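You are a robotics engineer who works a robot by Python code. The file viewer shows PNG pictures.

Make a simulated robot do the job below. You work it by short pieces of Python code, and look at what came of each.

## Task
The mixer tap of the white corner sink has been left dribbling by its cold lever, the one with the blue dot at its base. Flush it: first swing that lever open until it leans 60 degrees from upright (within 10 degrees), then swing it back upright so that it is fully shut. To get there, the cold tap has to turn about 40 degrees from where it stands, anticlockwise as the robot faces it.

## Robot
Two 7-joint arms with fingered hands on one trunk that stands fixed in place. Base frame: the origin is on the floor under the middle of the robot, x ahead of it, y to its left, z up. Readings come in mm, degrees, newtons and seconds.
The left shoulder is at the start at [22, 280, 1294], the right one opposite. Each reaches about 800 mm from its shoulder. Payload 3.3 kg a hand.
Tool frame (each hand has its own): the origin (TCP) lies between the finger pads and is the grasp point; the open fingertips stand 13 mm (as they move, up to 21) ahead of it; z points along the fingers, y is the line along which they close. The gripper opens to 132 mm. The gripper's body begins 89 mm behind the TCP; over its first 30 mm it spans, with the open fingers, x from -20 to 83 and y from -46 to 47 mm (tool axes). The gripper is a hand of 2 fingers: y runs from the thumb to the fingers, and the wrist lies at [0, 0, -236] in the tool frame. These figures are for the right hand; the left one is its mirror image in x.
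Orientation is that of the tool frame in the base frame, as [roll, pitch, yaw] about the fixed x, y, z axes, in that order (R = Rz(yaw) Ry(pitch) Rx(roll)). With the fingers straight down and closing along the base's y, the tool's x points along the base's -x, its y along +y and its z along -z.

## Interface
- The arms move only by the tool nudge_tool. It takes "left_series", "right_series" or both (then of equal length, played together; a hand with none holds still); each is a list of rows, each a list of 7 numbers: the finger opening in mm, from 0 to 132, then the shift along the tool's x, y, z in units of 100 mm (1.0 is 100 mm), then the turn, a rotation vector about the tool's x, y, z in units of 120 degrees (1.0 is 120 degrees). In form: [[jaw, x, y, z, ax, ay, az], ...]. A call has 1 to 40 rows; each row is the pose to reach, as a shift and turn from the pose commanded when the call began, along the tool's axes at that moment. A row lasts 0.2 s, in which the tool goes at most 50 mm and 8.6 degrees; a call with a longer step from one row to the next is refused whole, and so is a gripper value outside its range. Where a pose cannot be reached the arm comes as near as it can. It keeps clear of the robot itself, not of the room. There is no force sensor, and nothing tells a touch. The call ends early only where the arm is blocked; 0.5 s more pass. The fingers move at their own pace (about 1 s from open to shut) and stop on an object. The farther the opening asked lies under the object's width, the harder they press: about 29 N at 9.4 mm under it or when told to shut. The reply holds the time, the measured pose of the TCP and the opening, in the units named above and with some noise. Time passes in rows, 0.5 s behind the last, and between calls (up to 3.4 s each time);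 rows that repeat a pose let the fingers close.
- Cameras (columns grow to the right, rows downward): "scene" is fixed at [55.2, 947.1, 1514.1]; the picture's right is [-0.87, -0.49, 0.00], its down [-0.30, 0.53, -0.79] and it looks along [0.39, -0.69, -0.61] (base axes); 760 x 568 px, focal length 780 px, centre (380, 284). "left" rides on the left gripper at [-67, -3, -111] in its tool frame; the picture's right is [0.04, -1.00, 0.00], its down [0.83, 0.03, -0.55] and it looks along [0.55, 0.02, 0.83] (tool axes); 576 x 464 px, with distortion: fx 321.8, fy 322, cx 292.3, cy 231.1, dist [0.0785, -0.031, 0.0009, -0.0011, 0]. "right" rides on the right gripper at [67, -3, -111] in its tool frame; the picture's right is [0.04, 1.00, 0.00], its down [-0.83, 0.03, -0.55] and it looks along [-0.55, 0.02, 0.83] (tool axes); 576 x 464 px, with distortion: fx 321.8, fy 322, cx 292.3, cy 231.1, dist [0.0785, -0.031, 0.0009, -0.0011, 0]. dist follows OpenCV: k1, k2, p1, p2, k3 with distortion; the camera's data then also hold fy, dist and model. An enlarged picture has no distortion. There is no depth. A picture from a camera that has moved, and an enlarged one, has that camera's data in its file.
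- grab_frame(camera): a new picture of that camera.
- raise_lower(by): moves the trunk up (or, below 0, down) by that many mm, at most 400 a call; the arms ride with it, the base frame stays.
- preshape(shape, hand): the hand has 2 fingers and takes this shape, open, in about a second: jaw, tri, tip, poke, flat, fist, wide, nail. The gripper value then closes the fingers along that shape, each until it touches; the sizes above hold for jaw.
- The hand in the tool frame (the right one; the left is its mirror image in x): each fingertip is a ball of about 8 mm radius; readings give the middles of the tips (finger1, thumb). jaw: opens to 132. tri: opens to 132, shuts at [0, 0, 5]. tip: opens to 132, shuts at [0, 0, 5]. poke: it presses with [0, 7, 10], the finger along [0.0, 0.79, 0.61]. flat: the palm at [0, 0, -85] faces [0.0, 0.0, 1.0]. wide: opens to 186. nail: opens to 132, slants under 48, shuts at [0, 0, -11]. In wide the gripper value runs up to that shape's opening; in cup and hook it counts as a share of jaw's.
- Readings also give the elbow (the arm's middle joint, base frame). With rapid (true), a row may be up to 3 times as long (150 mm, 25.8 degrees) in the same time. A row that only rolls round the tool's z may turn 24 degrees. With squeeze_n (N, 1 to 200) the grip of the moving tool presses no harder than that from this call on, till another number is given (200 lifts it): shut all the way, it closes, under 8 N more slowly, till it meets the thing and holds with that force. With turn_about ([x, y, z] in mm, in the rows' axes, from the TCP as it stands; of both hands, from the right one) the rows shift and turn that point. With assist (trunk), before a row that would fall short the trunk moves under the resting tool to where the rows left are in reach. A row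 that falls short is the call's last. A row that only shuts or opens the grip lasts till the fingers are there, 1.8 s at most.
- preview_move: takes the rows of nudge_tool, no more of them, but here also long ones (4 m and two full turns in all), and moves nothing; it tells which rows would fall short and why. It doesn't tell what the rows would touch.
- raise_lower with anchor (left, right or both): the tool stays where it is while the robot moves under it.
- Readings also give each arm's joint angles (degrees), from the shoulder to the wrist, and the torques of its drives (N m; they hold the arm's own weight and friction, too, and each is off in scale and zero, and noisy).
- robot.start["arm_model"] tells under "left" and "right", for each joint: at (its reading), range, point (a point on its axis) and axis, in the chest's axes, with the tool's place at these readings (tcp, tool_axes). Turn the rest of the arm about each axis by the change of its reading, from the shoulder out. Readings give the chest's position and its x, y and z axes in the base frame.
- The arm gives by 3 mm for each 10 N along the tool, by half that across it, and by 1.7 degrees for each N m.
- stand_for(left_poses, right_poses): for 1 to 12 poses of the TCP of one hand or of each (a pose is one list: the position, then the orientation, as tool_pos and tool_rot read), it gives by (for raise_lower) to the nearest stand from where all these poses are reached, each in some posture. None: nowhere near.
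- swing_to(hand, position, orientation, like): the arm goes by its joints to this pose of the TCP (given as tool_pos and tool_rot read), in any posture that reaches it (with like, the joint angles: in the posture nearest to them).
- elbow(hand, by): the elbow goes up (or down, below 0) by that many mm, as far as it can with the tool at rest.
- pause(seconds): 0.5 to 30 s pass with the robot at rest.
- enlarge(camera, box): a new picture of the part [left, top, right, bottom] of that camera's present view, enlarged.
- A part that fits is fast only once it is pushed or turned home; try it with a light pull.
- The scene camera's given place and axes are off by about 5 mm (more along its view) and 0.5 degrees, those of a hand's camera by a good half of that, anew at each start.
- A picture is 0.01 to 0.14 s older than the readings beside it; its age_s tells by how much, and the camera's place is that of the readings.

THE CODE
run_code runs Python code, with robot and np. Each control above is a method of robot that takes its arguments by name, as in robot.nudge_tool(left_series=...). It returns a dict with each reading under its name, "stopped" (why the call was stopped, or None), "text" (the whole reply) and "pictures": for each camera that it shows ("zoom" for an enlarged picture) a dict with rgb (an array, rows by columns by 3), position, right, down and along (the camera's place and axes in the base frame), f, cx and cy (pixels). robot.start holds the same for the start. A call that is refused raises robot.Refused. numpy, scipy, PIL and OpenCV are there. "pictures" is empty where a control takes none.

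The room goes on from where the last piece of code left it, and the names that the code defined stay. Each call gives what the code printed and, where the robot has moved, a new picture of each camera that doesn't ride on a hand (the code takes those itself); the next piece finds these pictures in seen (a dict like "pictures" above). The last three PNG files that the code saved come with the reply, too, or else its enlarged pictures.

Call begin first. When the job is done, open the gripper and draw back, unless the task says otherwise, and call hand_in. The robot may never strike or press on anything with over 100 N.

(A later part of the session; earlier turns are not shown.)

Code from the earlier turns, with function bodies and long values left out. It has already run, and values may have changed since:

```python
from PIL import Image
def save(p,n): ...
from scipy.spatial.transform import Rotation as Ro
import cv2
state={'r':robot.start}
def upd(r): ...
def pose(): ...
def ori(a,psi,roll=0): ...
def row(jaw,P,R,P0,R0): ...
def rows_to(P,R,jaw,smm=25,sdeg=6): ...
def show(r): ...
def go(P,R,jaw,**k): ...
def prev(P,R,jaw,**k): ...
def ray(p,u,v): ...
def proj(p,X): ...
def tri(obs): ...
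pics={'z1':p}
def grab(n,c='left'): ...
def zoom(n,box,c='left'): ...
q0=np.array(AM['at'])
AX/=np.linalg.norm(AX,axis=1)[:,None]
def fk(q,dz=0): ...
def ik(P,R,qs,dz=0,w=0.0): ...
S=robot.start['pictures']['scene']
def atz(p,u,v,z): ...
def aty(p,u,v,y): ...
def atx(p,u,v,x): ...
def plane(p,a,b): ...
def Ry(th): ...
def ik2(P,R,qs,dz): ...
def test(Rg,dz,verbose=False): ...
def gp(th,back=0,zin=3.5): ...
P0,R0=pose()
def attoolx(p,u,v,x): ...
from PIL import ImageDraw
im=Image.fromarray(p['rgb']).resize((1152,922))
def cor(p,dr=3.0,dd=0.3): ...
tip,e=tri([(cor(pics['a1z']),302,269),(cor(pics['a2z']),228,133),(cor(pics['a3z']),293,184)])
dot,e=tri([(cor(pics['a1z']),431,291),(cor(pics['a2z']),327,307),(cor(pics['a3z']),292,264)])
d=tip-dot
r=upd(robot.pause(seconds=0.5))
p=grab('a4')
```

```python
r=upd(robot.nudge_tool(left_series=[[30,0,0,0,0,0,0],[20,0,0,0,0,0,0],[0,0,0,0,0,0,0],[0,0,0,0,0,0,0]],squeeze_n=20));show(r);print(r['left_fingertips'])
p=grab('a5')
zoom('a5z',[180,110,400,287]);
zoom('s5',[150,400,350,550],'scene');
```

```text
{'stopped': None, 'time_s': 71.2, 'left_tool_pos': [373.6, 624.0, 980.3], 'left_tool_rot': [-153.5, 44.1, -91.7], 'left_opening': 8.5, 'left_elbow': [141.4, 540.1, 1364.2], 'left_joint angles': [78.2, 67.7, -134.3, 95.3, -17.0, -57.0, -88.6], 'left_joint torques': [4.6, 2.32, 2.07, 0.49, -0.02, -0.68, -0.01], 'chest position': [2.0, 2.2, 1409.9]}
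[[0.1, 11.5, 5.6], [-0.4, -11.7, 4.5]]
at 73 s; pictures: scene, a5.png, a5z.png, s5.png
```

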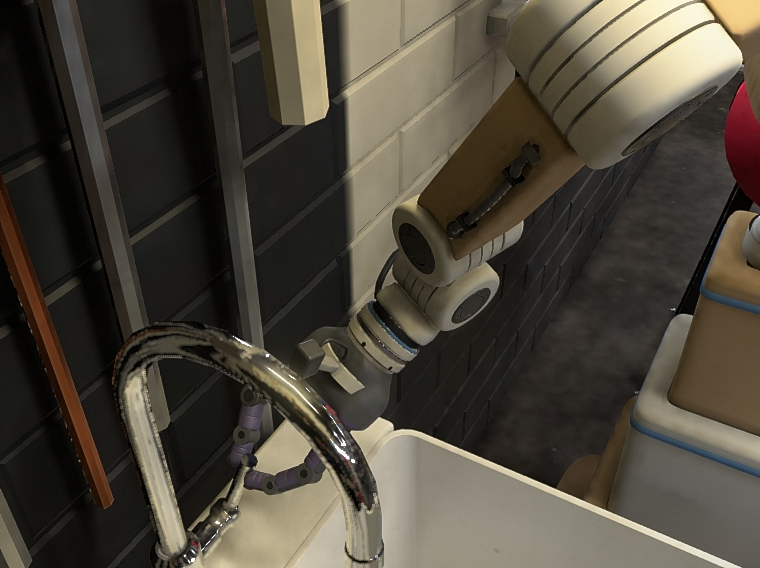

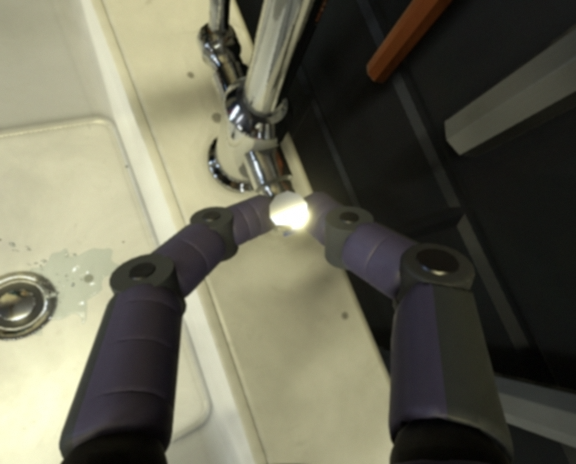

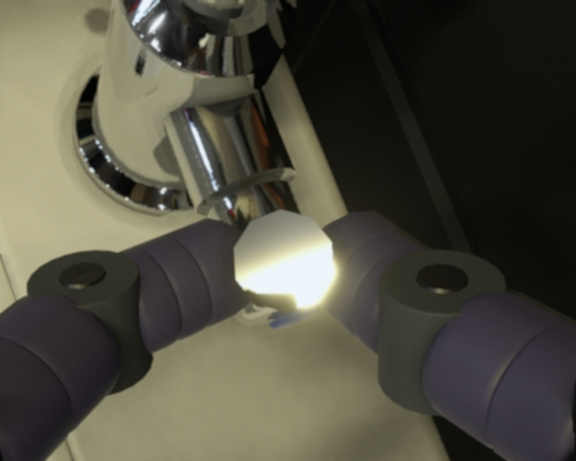

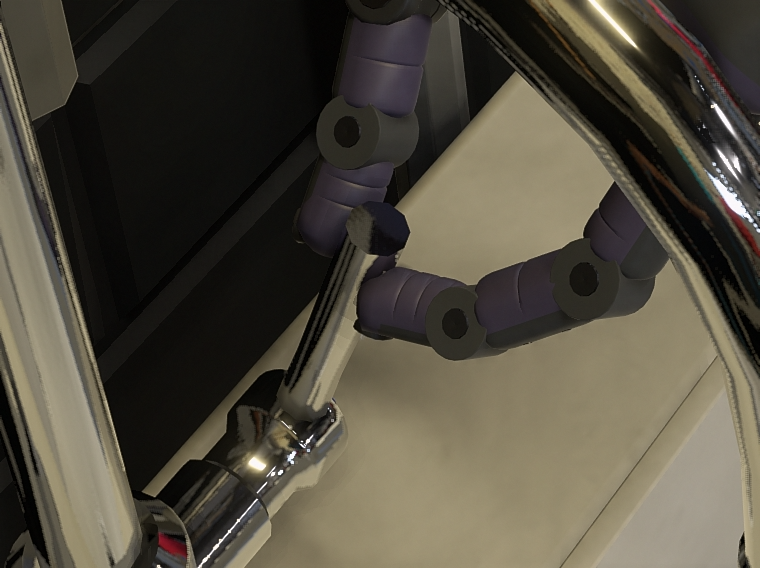

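```python
cur={'th':20.1}
def arc(th1,step=2.5,jaw=0):
    th0=cur['th'];P0,R0=gp(th0)
    n=int(np.ceil(abs(th1-th0)/step))
    rows=[row(jaw,*gp(th),P0,R0) for th in np.linspace(th0,th1,n+1)[1:]]
    t=robot.preview_move(left_series=rows)['text']
    if 'would fall short' in t: print(t);return
    r=upd(robot.nudge_tool(left_series=rows));show(r);cur['th']=th1
    P,R=pose();print('nominal',gp(th1)[0].round(1),'rot err',np.degrees(Ro.from_matrix(gp(th1)[1].T@R).as_rotvec()).round(1))
def scene_angle(p,u,v):
    # angle of the tip on its circle, with the scene camera's bias taken from the first picture
    b=np.array([454,158])-proj(pics['z1'],tip);b=b*p['f']/pics['z1']['f']
    ths=np.arange(-15,90,0.1);d0=tip-dot;th0=np.degrees(np.arctan2(-d0[0],d0[2]))
    e=[np.linalg.norm(proj(p,dot+Ry(t-th0)@d0)+b-[u,v]) for t in ths];i=int(np.argmin(e));return round(ths[i],1),round(e[i],1)
print(scene_angle(pics['s5'],378,228))
arc(40)
grab('a6');zoom('s6',[150,400,350,550],'scene');
```

```text
(np.float64(20.2), np.float64(0.5))
{'stopped': None, 'time_s': 79.0, 'left_tool_pos': [355.1, 623.0, 970.1], 'left_tool_rot': [-126.6, 41.2, -73.2], 'left_opening': 8.2, 'left_elbow': [136.5, 532.4, 1313.9], 'left_joint angles': [59.2, 63.4, -145.1, 89.4, 48.1, -63.5, -110.6], 'left_joint torques': [2.09, 6.39, -0.04, 0.16, 0.48, -1.54, -0.03], 'chest position': [3.6, 1.4, 1408.2]}
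nominal [354.3 623.4 969.4] rot err [-0.4 -0.1 -0.3]
at 79 s; pictures: scene, a6.png, s6.png
```

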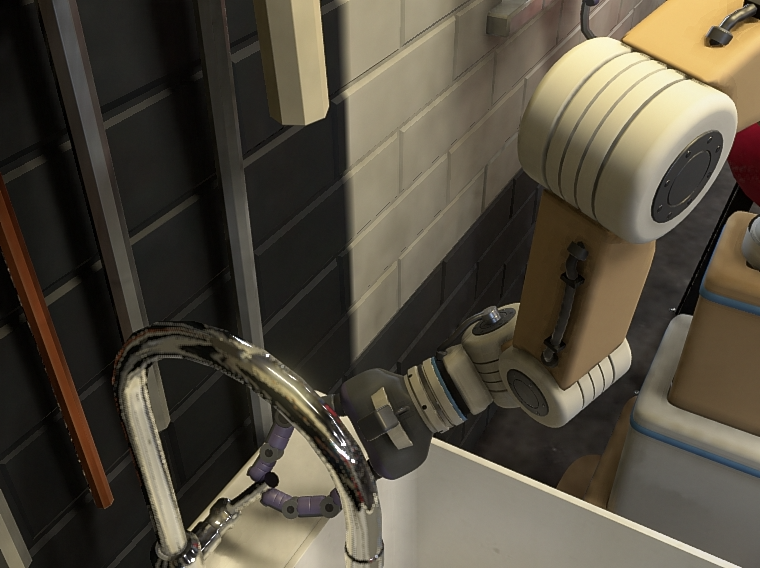

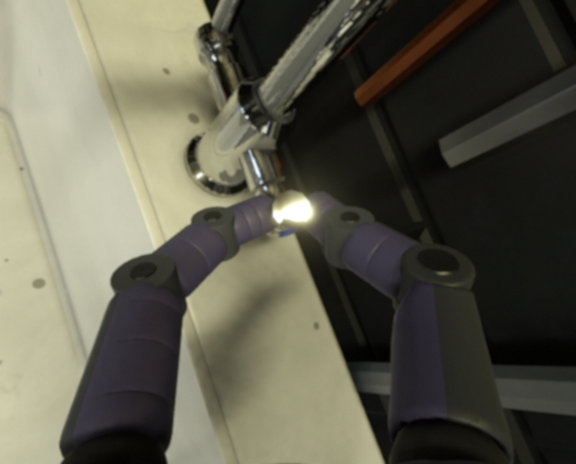

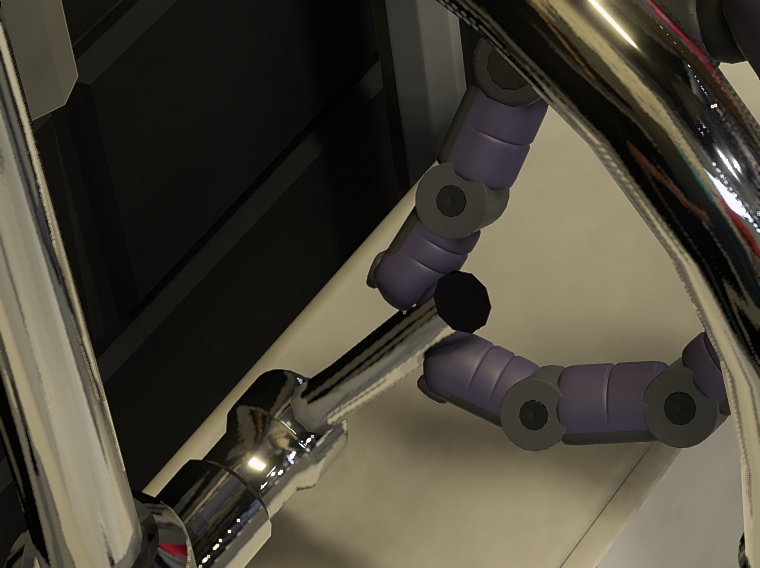

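```python
print(scene_angle(pics['s6'],462,302))
arc(61.5)
grab('a7');zoom('s7',[150,400,350,550],'scene');
```

```text
(np.float64(38.0), np.float64(0.7))
{'stopped': None, 'time_s': 81.5, 'left_tool_pos': [339.0, 623.5, 949.8], 'left_tool_rot': [-102.2, 32.6, -58.4], 'left_opening': 8.1, 'left_elbow': [103.9, 482.5, 1212.9], 'left_joint angles': [27.1, 48.3, -130.0, 56.0, 77.0, -62.5, -108.5], 'left_joint torques': [0.41, 7.21, 0.11, 0.74, 0.64, -0.94, 0.09], 'chest position': [2.8, 2.4, 1409.2]}
nominal [338.3 623.4 949.4] rot err [-0.5 -0.2  0.1]
at 81 s; pictures: scene, a7.png, s7.png
```

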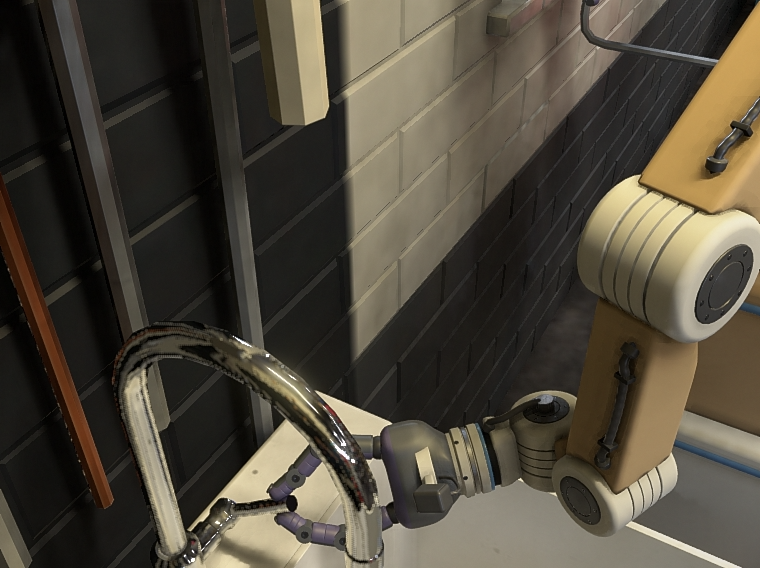

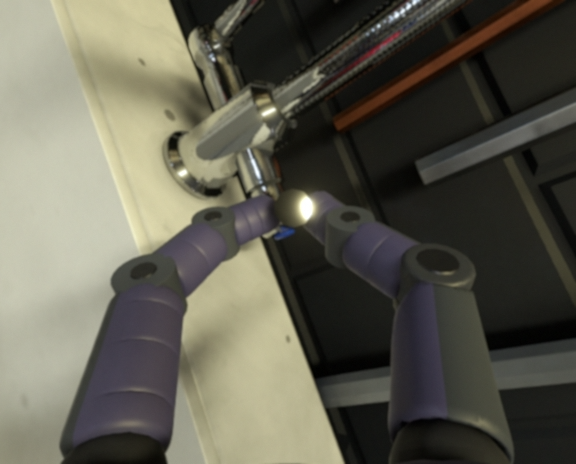

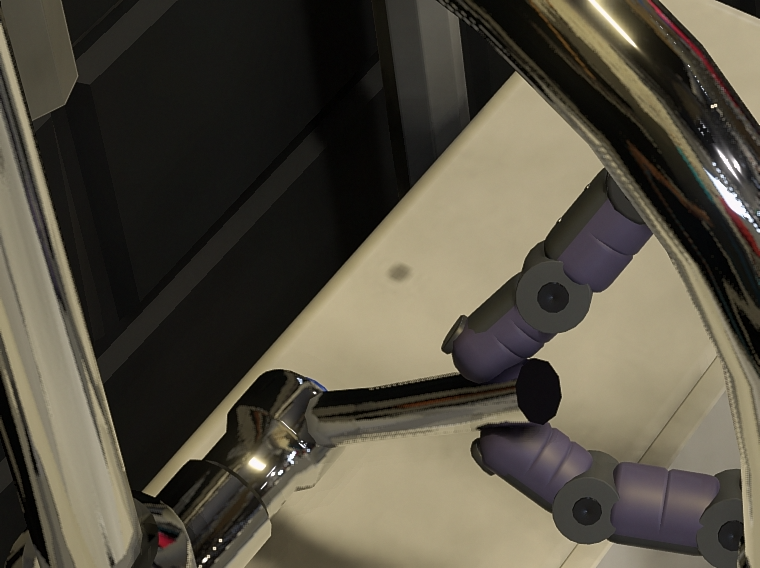

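```python
print(scene_angle(pics['s7'],538,392))
t7,e=tri([(pics['s7'],538,392),(cor(pics['a7']),295,208)]);d=t7-dot;print(t7,e,np.degrees(np.arctan2(-d[0],d[2])),np.hypot(d[0],d[2]))
r=upd(robot.pause(seconds=2.0));show(r)
zoom('s8',[150,400,350,550],'scene');
```

```text
(np.float64(57.6), np.float64(0.9))
[325.41214431 623.68987101 961.14885785] [1.5, 1.5] 59.67900897886664 85.46393210406995
{'stopped': None, 'time_s': 83.5, 'left_tool_pos': [338.9, 623.5, 949.8], 'left_tool_rot': [-102.2, 32.5, -58.4], 'left_opening': 8.1, 'left_elbow': [103.9, 482.5, 1212.9], 'left_joint angles': [27.0, 48.2, -129.9, 56.0, 77.0, -62.6, -108.5], 'left_joint torques': [0.72, 7.33, 0.02, 0.35, 0.63, -0.91, 0.04], 'chest position': [2.8, 2.4, 1409.2]}
at 83 s; pictures: scene, s8.png
```

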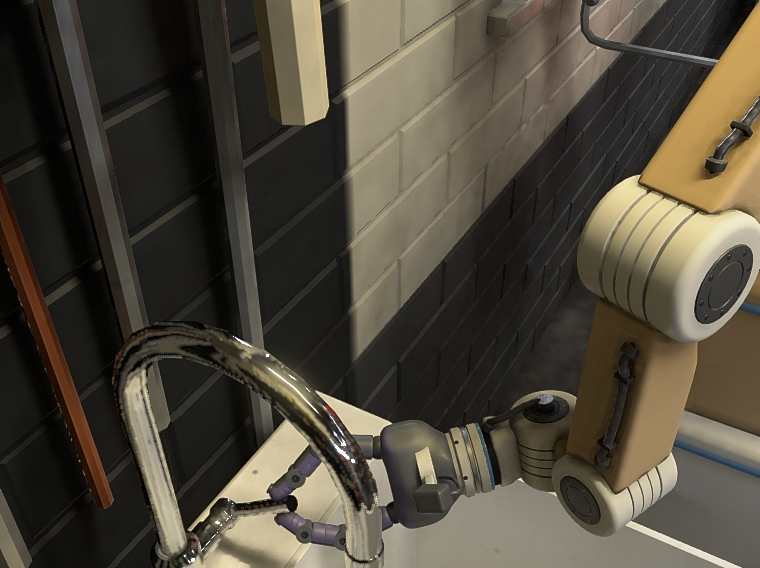

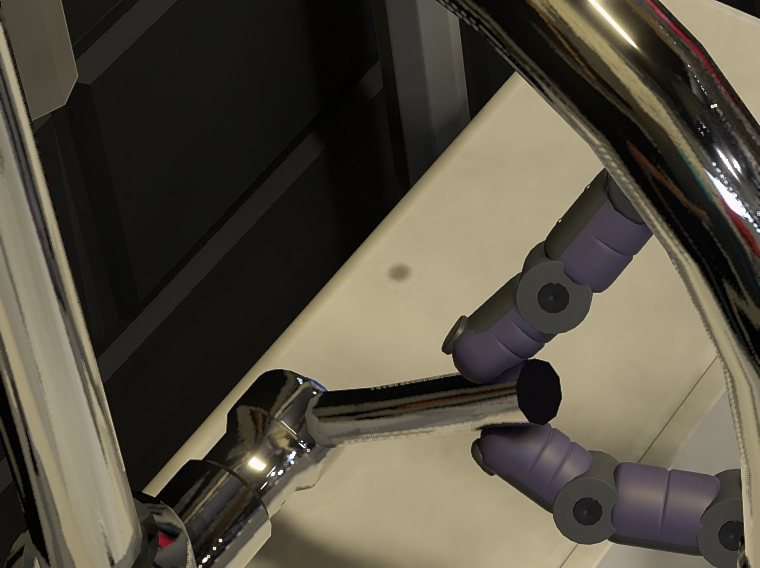

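```python
arc(8)
grab('a9');zoom('s9',[150,400,350,550],'scene');
```

```text
{'stopped': None, 'time_s': 88.4, 'left_tool_pos': [386.2, 623.1, 984.7], 'left_tool_rot': [-170.2, 42.0, -103.5], 'left_opening': 8.2, 'left_elbow': [130.2, 538.2, 1327.6], 'left_joint angles': [52.6, 67.9, -84.0, 87.8, -46.4, -53.7, -99.3], 'left_joint torques': [8.66, 7.27, 5.12, -1.2, 1.09, -2.49, -0.1], 'chest position': [2.5, 1.8, 1407.6]}
nominal [388.7 623.4 985.2] rot err [-0.2  0.3  0.1]
at 90 s; pictures: scene, a9.png, s9.png
```

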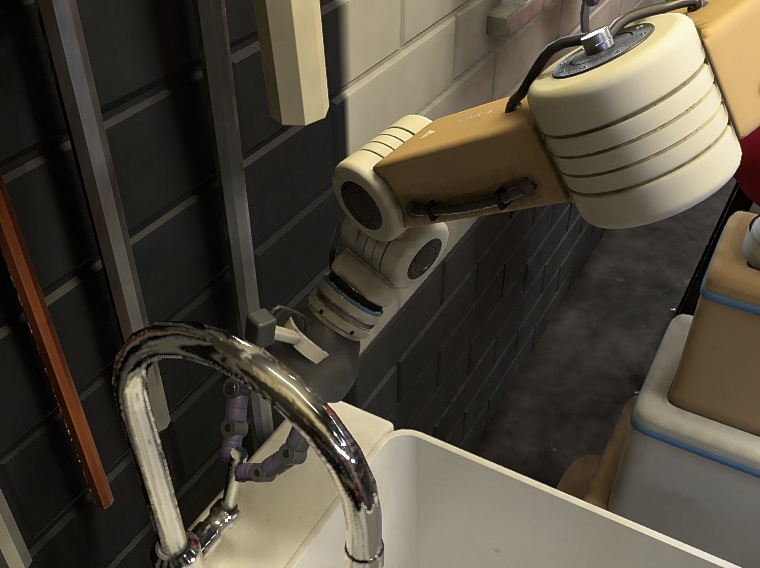

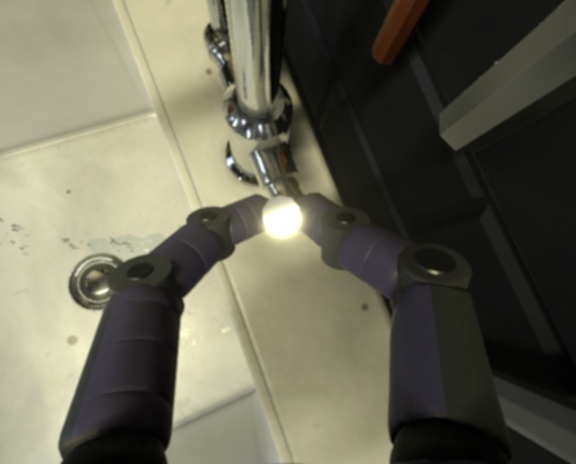

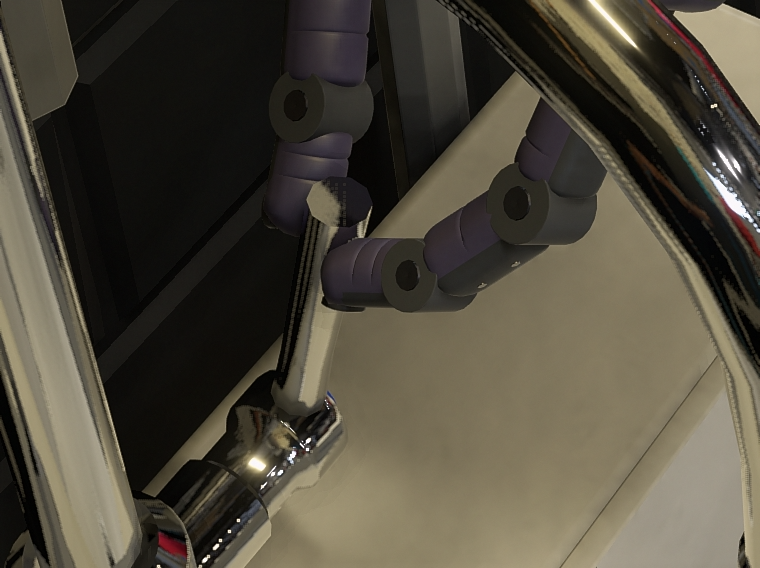

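```python
print(scene_angle(pics['s9'],339,203))
arc(2,step=1.5)
zoom('s10',[180,420,300,510],'scene');
arc(-1,step=1)
zoom('s11',[180,420,300,510],'scene');grab('a11');
```

```text
(np.float64(12.6), np.float64(2.2))
{'stopped': None, 'time_s': 94.8, 'left_tool_pos': [392.7, 623.2, 985.8], 'left_tool_rot': [-177.8, 40.4, -108.3], 'left_opening': 8.6, 'left_elbow': [151.7, 529.3, 1321.6], 'left_joint angles': [55.5, 63.2, -81.5, 80.9, -56.8, -51.1, -99.6], 'left_joint torques': [8.88, 4.75, 4.61, 0.41, 1.01, -1.39, -0.13], 'chest position': [2.5, 1.8, 1407.6]}
nominal [395.8 623.4 985.9] rot err [-0.3  0.3 -0.1]
{'stopped': None, 'time_s': 97.2, 'left_tool_pos': [397.3, 624.1, 985.4], 'left_tool_rot': [178.5, 39.5, -110.5], 'left_opening': 8.1, 'left_elbow': [163.9, 518.7, 1317.3], 'left_joint angles': [57.1, 60.3, -80.7, 76.0, -61.0, -49.7, -100.8], 'left_joint torques': [8.62, 5.07, 3.89, 0.19, 0.96, -1.35, -0.05], 'chest position': [2.2, 1.4, 1407.7]}
nominal [399.4 623.4 986. ] rot err [-0.5  0.2 -0.2]
at 99 s; pictures: scene, s10.png, s11.png, a11.png
```

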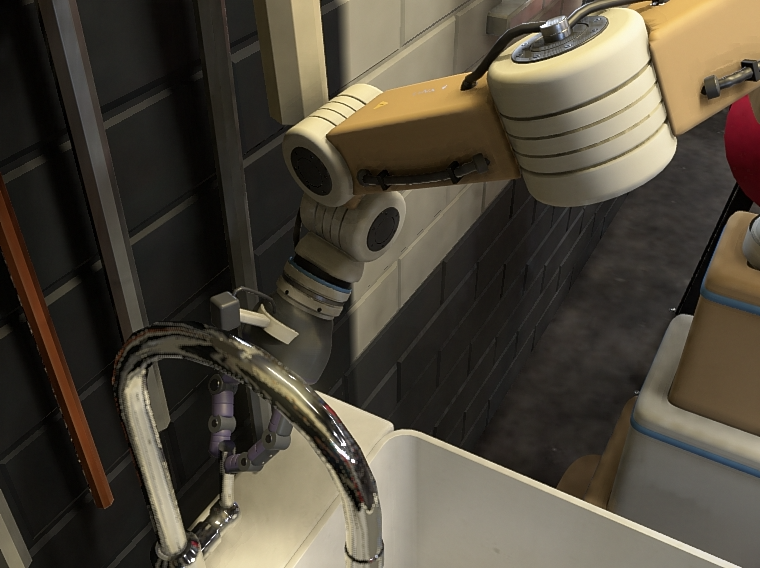

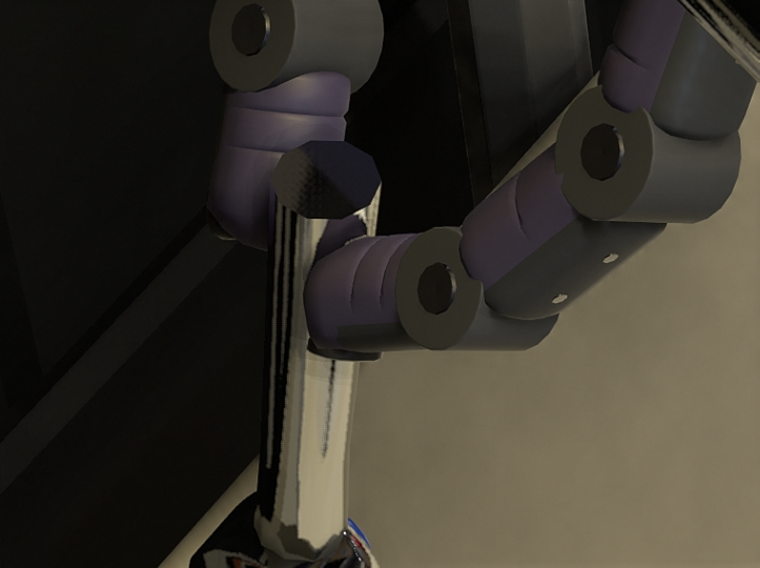

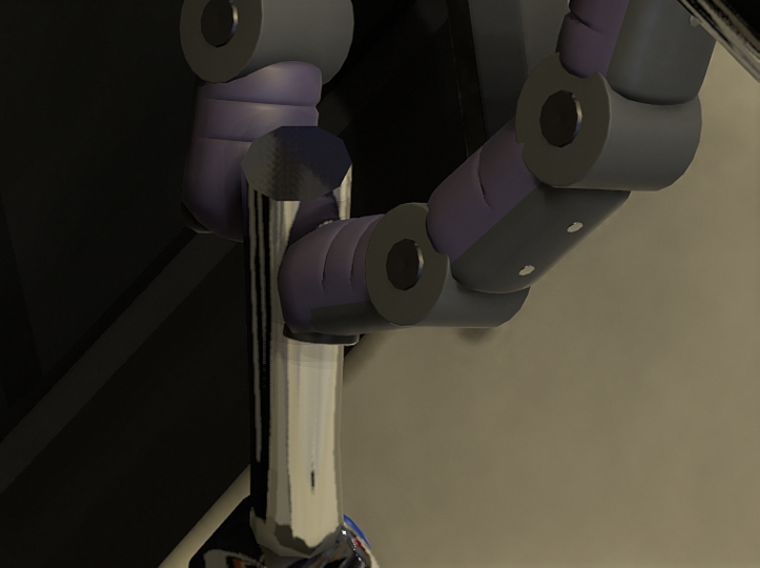

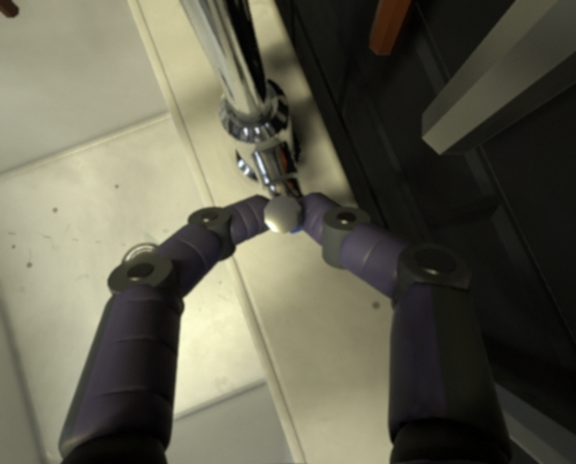

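```python
print(scene_angle(pics['s10'],326,180),scene_angle(pics['s11'],297,163))
print(fk(np.array(state['r']['left_joint angles']))[2].round(0))
```

```text
(np.float64(6.6), np.float64(1.3)) (np.float64(3.0), np.float64(0.5))
[[  20.  214. 1408.]
 [  20.  280. 1408.]
 [  57.  356. 1385.]
 [ 164.  520. 1320.]
 [ 345.  494. 1239.]
 [ 350.  480. 1170.]
 [ 361.  514. 1127.]]
at 99 s; pictures: none, as the robot has not moved
```

```python
def shift(dv,jaw=0,n=2):
    P0,R0=pose();dv=np.array(dv,float)
    r=upd(robot.nudge_tool(left_series=[row(jaw,P0+dv*(i+1)/n,R0,P0,R0) for i in range(n)]));show(r)
shift([2,0,0]);zoom('s12',[180,420,300,510],'scene')
shift([2,0,0]);zoom('s13',[180,420,300,510],'scene')
shift([1.5,0,0]);zoom('s14',[180,420,300,510],'scene');
```

```text
{'stopped': None, 'time_s': 101.2, 'left_tool_pos': [398.5, 624.5, 986.1], 'left_tool_rot': [178.4, 39.4, -110.6], 'left_opening': 8.2, 'left_elbow': [164.6, 517.8, 1319.0], 'left_joint angles': [57.3, 60.0, -80.7, 75.5, -61.1, -49.6, -101.1], 'left_joint torques': [9.31, 4.61, 4.36, 0.11, 1.09, -1.62, -0.05], 'chest position': [2.4, 1.6, 1407.6]}
{'stopped': None, 'time_s': 101.8, 'left_tool_pos': [399.9, 623.7, 986.3], 'left_tool_rot': [178.3, 39.4, -110.6], 'left_opening': 8.2, 'left_elbow': [167.4, 516.7, 1318.7], 'left_joint angles': [57.4, 59.7, -80.7, 75.1, -61.1, -49.6, -101.3], 'left_joint torques': [9.49, 4.62, 4.42, 0.18, 1.17, -1.63, -0.04], 'chest position': [2.4, 1.6, 1407.6]}
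{'stopped': None, 'time_s': 102.3, 'left_tool_pos': [402.4, 623.9, 986.0], 'left_tool_rot': [178.3, 39.4, -110.6], 'left_opening': 8.3, 'left_elbow': [166.4, 516.4, 1321.2], 'left_joint angles': [57.5, 59.5, -80.7, 74.6, -60.9, -49.5, -101.6], 'left_joint torques': [9.12, 4.33, 4.15, 0.2, 1.16, -1.33, -0.06], 'chest position': [2.3, 1.4, 1407.7]}
at 102 s; pictures: scene, s12.png, s13.png, s14.png
```

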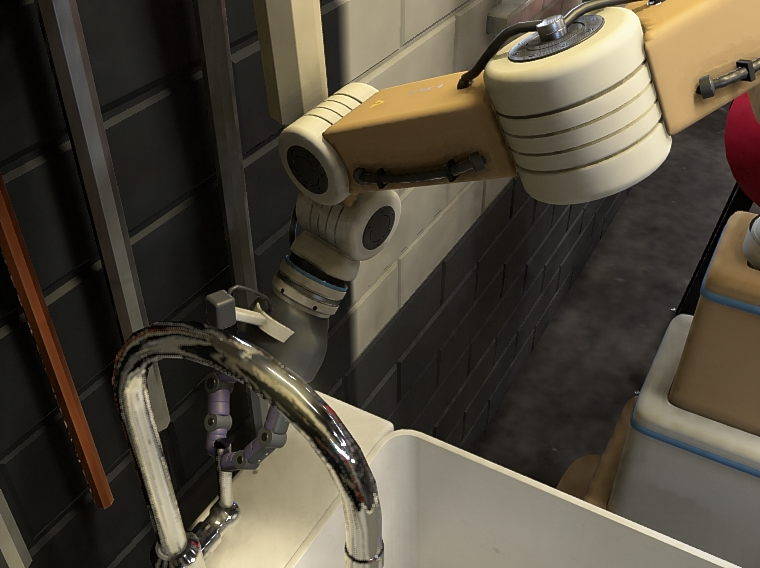

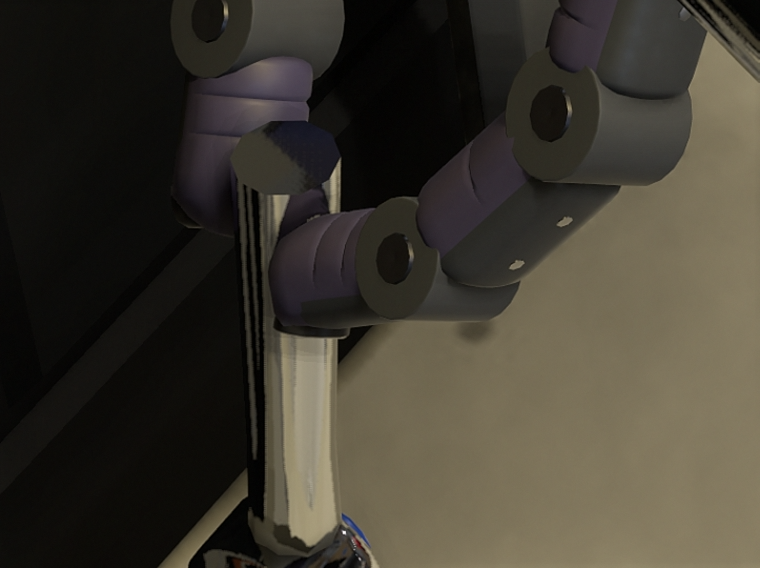

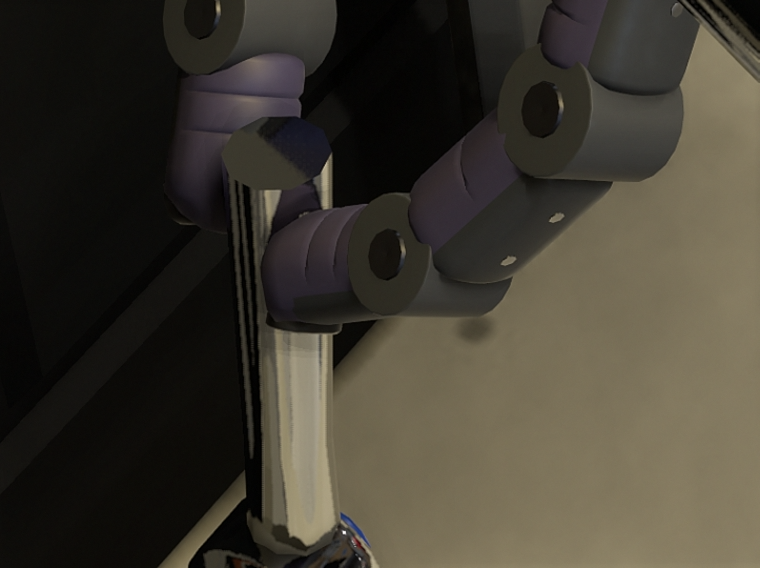

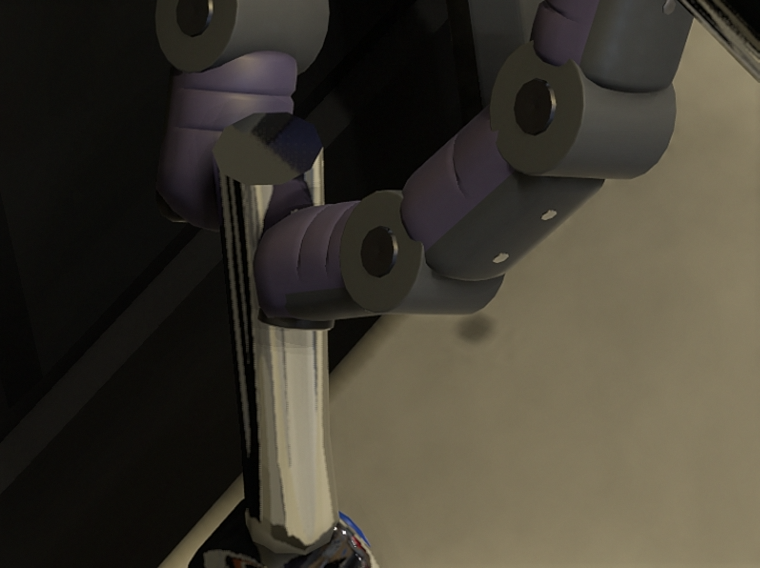

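```python
print(scene_angle(pics['s12'],286,158),scene_angle(pics['s13'],277,153),scene_angle(pics['s14'],268,149))
shift([1.5,0,0]);zoom('s15',[180,420,300,510],'scene')
shift([1.5,0,0]);zoom('s16',[180,420,300,510],'scene');
```

```text
(np.float64(1.7), np.float64(0.9)) (np.float64(0.6), np.float64(0.4)) (np.float64(-0.5), np.float64(0.7))
{'stopped': None, 'time_s': 102.8, 'left_tool_pos': [402.8, 624.0, 986.2], 'left_tool_rot': [178.2, 39.4, -110.7], 'left_opening': 8.3, 'left_elbow': [166.4, 516.4, 1321.2], 'left_joint angles': [57.6, 59.4, -80.7, 74.4, -61.1, -49.5, -101.6], 'left_joint torques': [10.09, 4.49, 4.59, 0.33, 1.58, -1.74, -0.03], 'chest position': [2.3, 1.6, 1407.6]}
{'stopped': None, 'time_s': 103.4, 'left_tool_pos': [401.9, 623.9, 986.0], 'left_tool_rot': [178.0, 39.4, -110.7], 'left_opening': 8.3, 'left_elbow': [169.7, 518.1, 1321.5], 'left_joint angles': [57.7, 59.0, -80.7, 73.8, -61.2, -49.4, -101.9], 'left_joint torques': [11.11, 3.52, 5.19, 0.94, 2.33, -1.73, -0.04], 'chest position': [1.4, 0.5, 1407.8]}
at 103 s; pictures: scene, s15.png, s16.png
```

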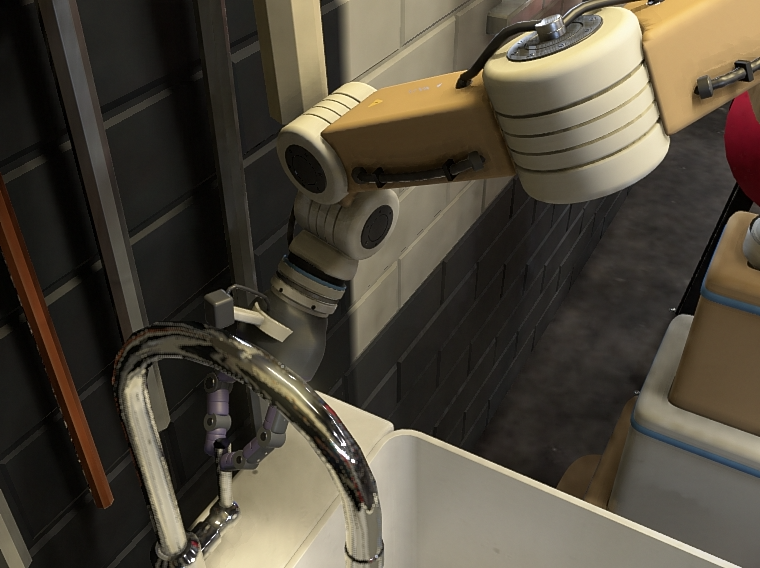

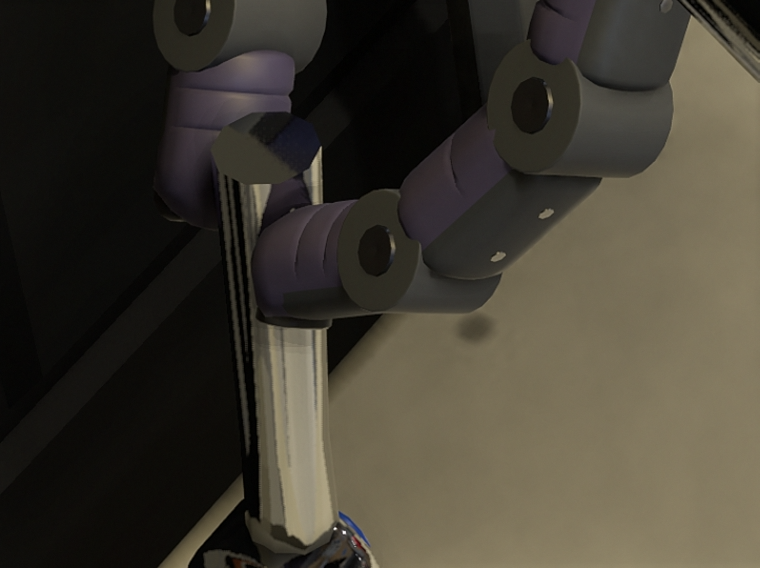

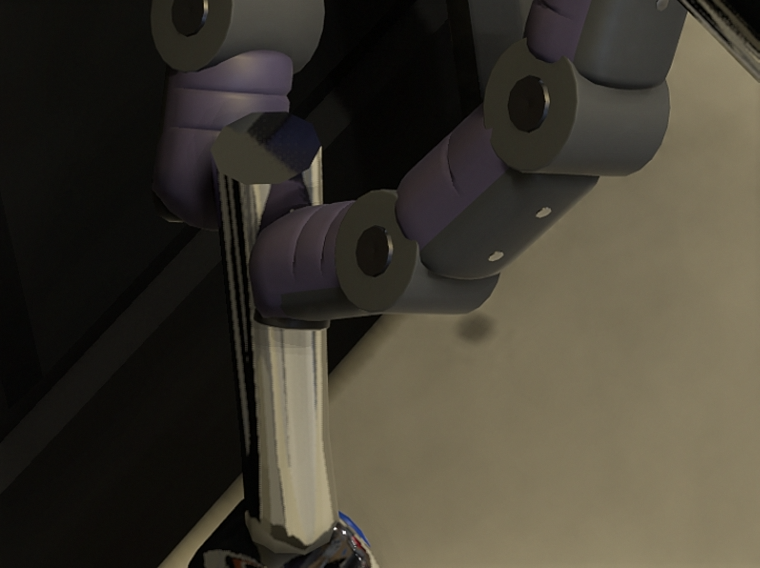

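```python
r=upd(robot.nudge_tool(left_series=[[24,0,0,0,0,0,0]]*3));show(r)
shift([-5,0,0],jaw=30,n=3)
grab('a17');zoom('s17',[180,420,300,510],'scene');
```

```text
{'stopped': None, 'time_s': 104.7, 'left_tool_pos': [405.7, 624.6, 986.7], 'left_tool_rot': [178.5, 39.6, -110.5], 'left_opening': 24.4, 'left_elbow': [169.9, 518.7, 1318.2], 'left_joint angles': [57.8, 58.8, -80.7, 73.4, -60.6, -49.3, -102.3], 'left_joint torques': [10.27, 4.96, 5.08, -0.18, 0.21, -0.56, -0.02], 'chest position': [1.1, 0.6, 1407.8]}
{'stopped': None, 'time_s': 105.7, 'left_tool_pos': [401.8, 624.1, 986.2], 'left_tool_rot': [178.5, 39.6, -110.6], 'left_opening': 30.0, 'left_elbow': [168.1, 517.1, 1318.4], 'left_joint angles': [57.4, 59.7, -80.7, 75.2, -61.0, -49.7, -101.3], 'left_joint torques': [6.66, 4.66, 3.2, 0.79, 0.17, -0.49, -0.03], 'chest position': [2.5, 0.9, 1408.1]}
at 106 s; pictures: scene, a17.png, s17.png
```

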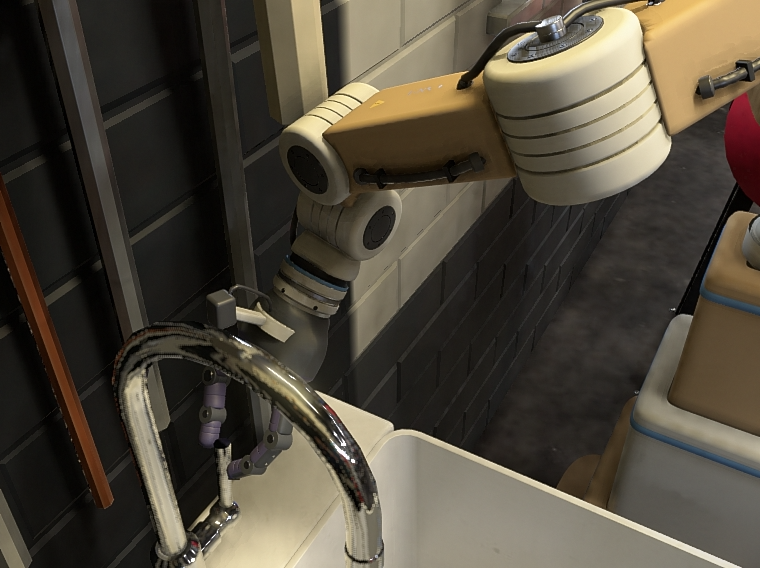

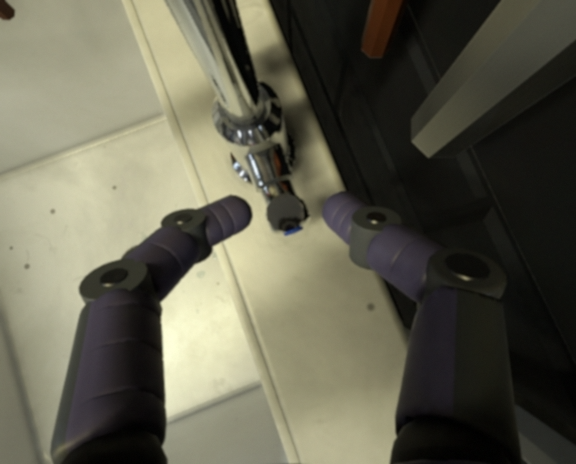

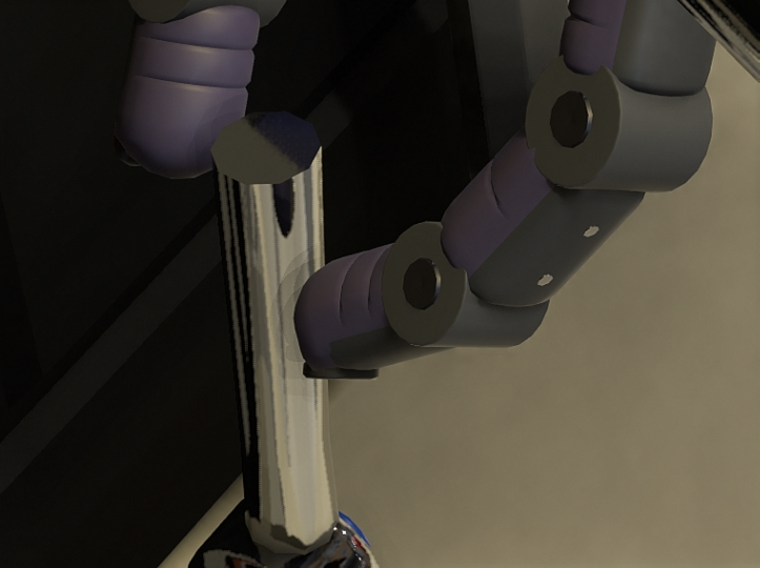

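```python
P0,R0=pose()
go(P0-45*R0[:,2],R0,30,smm=7)
P=[315,535,1075];R=ori(48,55)
t=robot.preview_move(left_series=rows_to(P,R,30,smm=14,sdeg=3))['text'];print(t)
if 'would fall short' not in t:
    go(P,R,30,smm=14,sdeg=3)
    r=upd(robot.nudge_tool(left_series=[[132,0,0,0,0,0,0]]*3));show(r)
p=grab('a18')
c=proj(p,[398,665,965]);print(c)
zoom('a18z',[max(0,c[0]-110),max(0,c[1]-90),max(0,c[0]-110)+220,max(0,c[1]-90)+177]);
zoom('s18',[180,420,300,510],'scene');
```

```text
{'stopped': 'stopped in row 5 (left hand): the arm was blocked; the commanded pose is now the measured one', 'time_s': 107.1, 'left_tool_pos': [385.4, 616.7, 1001.9], 'left_tool_rot': [177.2, 39.8, -110.9], 'left_opening': 30.1, 'left_elbow': [165.5, 519.2, 1326.5], 'left_joint angles': [58.0, 60.5, -78.8, 80.6, -70.4, -52.3, -93.8], 'left_joint torques': [11.76, -8.19, 5.2, 8.53, -0.49, -0.53, -0.03], 'chest position': [-4.0, 7.5, 1408.4]}
every row is in reach
left fingertips at the last pose, as now bent (base frame): [[300.0, 552.0, 1070.0], [338.0, 524.0, 1071.0]]
{'stopped': None, 'time_s': 109.8, 'left_tool_pos': [318.3, 534.5, 1073.9], 'left_tool_rot': [-179.9, 41.7, -125.3], 'left_opening': 30.0, 'left_elbow': [166.7, 533.0, 1419.5], 'left_joint angles': [104.0, 63.7, -136.7, 129.0, -83.8, -52.3, -52.0], 'left_joint torques': [5.1, -1.84, 2.84, 0.96, -0.47, -0.37, 0.04], 'chest position': [2.5, 1.2, 1404.7]}
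{'stopped': None, 'time_s': 111.3, 'left_tool_pos': [317.1, 535.6, 1073.1], 'left_tool_rot': [179.9, 41.8, -125.2], 'left_opening': 131.2, 'left_elbow': [166.7, 533.0, 1419.5], 'left_joint angles': [104.0, 63.8, -136.6, 128.8, -83.7, -52.2, -52.3], 'left_joint torques': [5.36, -1.5, 2.66, 1.28, -0.5, -0.47, -0.02], 'chest position': [2.5, 1.2, 1404.8]}
[280.4460314   54.92663308]
at 111 s; pictures: scene, a18.png, a18z.png, s18.png
```

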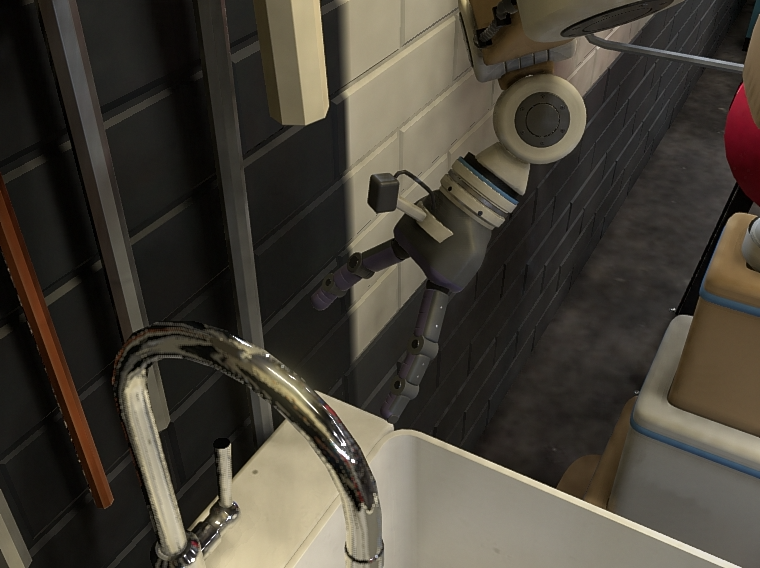

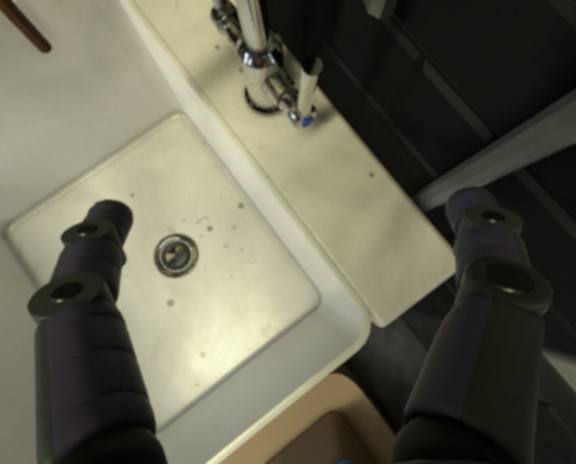

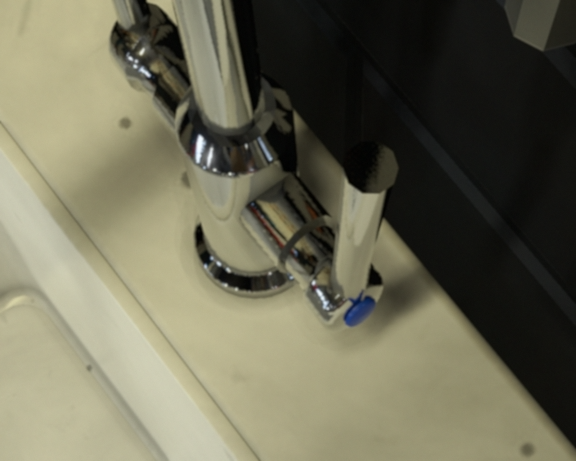

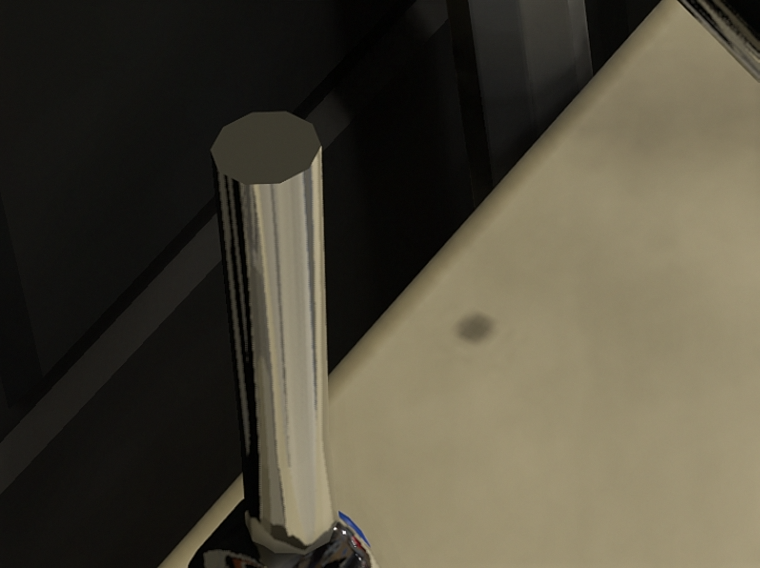

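```python
print('lever',scene_angle(pics['s18'],266,148))
now=robot.grab_frame(camera='scene')['pictures']['scene']
a=S['rgb'].astype(float);b=now['rgb'].astype(float)
ga=cv2.cvtColor(S['rgb'],cv2.COLOR_RGB2GRAY);gb=cv2.cvtColor(now['rgb'],cv2.COLOR_RGB2GRAY)
for n,(l,t,r_,bo) in dict(wood=(262,80,335,135),grey1=(205,100,250,250),grey2=(70,120,130,300),red=(70,450,125,515),spout=(110,315,330,420),outlet=(335,500,392,560)).items():
    m=cv2.matchTemplate(gb[max(0,t-8):bo+8,l-8:r_+8],ga[t:bo,l:r_],cv2.TM_CCOEFF_NORMED);_,mx,_,loc=cv2.minMaxLoc(m);print(n,round(mx,3),(loc[0]-8,loc[1]-8))
Image.fromarray(np.hstack([S['rgb'][:,:420],now['rgb'][:,:420]])).save('cmp.png')
# contact estimate
qb=np.array([58.0,60.5,-78.8,80.6,-70.4,-52.3,-93.8]);dt=np.array([11.76,-8.19,5.2,8.53,-0.49,-0.53,-0.03])-np.array([6.66,4.66,3.2,0.79,0.17,-0.49,-0.03])
_,_,pts=fk(qb);print(pts.round(0))
CR=np.array(state['r']['chest axes']).T;Rr=np.eye(3);ax=[]
for i in range(7):
    ax.append(CR@Rr@AX[i]);Rr=Rr@Ro.from_rotvec(AX[i]*np.radians(qb[i]-q0[i])).as_matrix()
for off in [(0,0,0),(40,-30,0),(50,-30,20),(30,-50,10)]:
    c=pts[4]+off;J=np.array([np.cross(ax[i],(c-pts[i])/1000) for i in range(4)])
    F=np.linalg.lstsq(J,-dt[:4],rcond=None)[0];print(c.round(0),F.round(0),np.linalg.norm(F).round(0))
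print('wood bottom at x=440/460',atx(S,298,120,440).round(0),atx(S,298,120,460).round(0))
```

```text
lever (np.float64(-0.7), np.float64(0.6))
wood 0.997 (0, 0)
grey1 0.987 (0, 0)
grey2 0.998 (0, 0)
red 0.994 (0, 0)
spout 0.991 (0, 0)
outlet 0.994 (0, 0)
[[  21.  214. 1405.]
 [  21.  280. 1405.]
 [  57.  356. 1382.]
 [ 166.  520. 1321.]
 [ 348.  480. 1250.]
 [ 344.  466. 1181.]
 [ 354.  500. 1139.]]
[ 348.  480. 1250.] [ -4.  38. -13.] 40.0
[ 388.  450. 1250.] [ -6.  33. -11.] 35.0
[ 398.  450. 1270.] [ -7.  33. -11.] 35.0
[ 378.  430. 1260.] [ -6.  34. -12.] 37.0
wood bottom at x=440/460 [ 440.  419. 1202.] [ 460.  392. 1186.]
at 111 s; pictures: cmp.png
```

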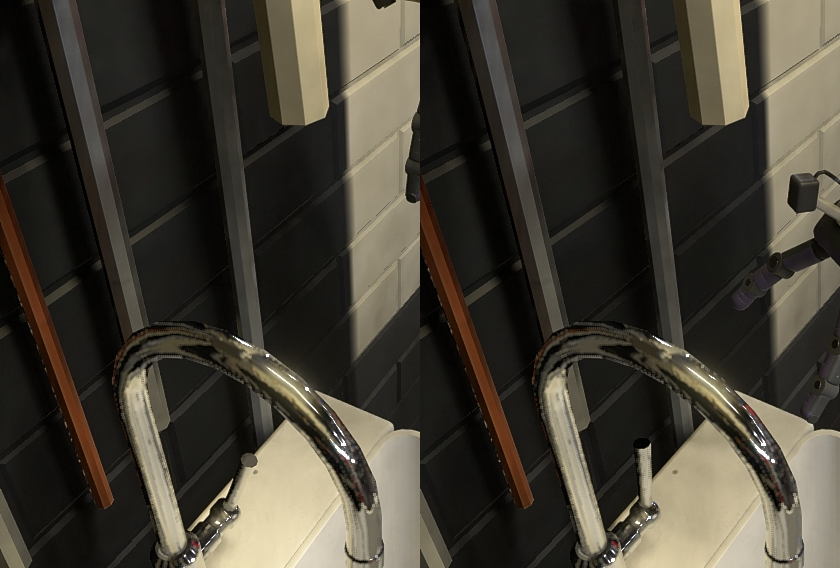

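Request:
hand_in()

```text
Handed in.
```

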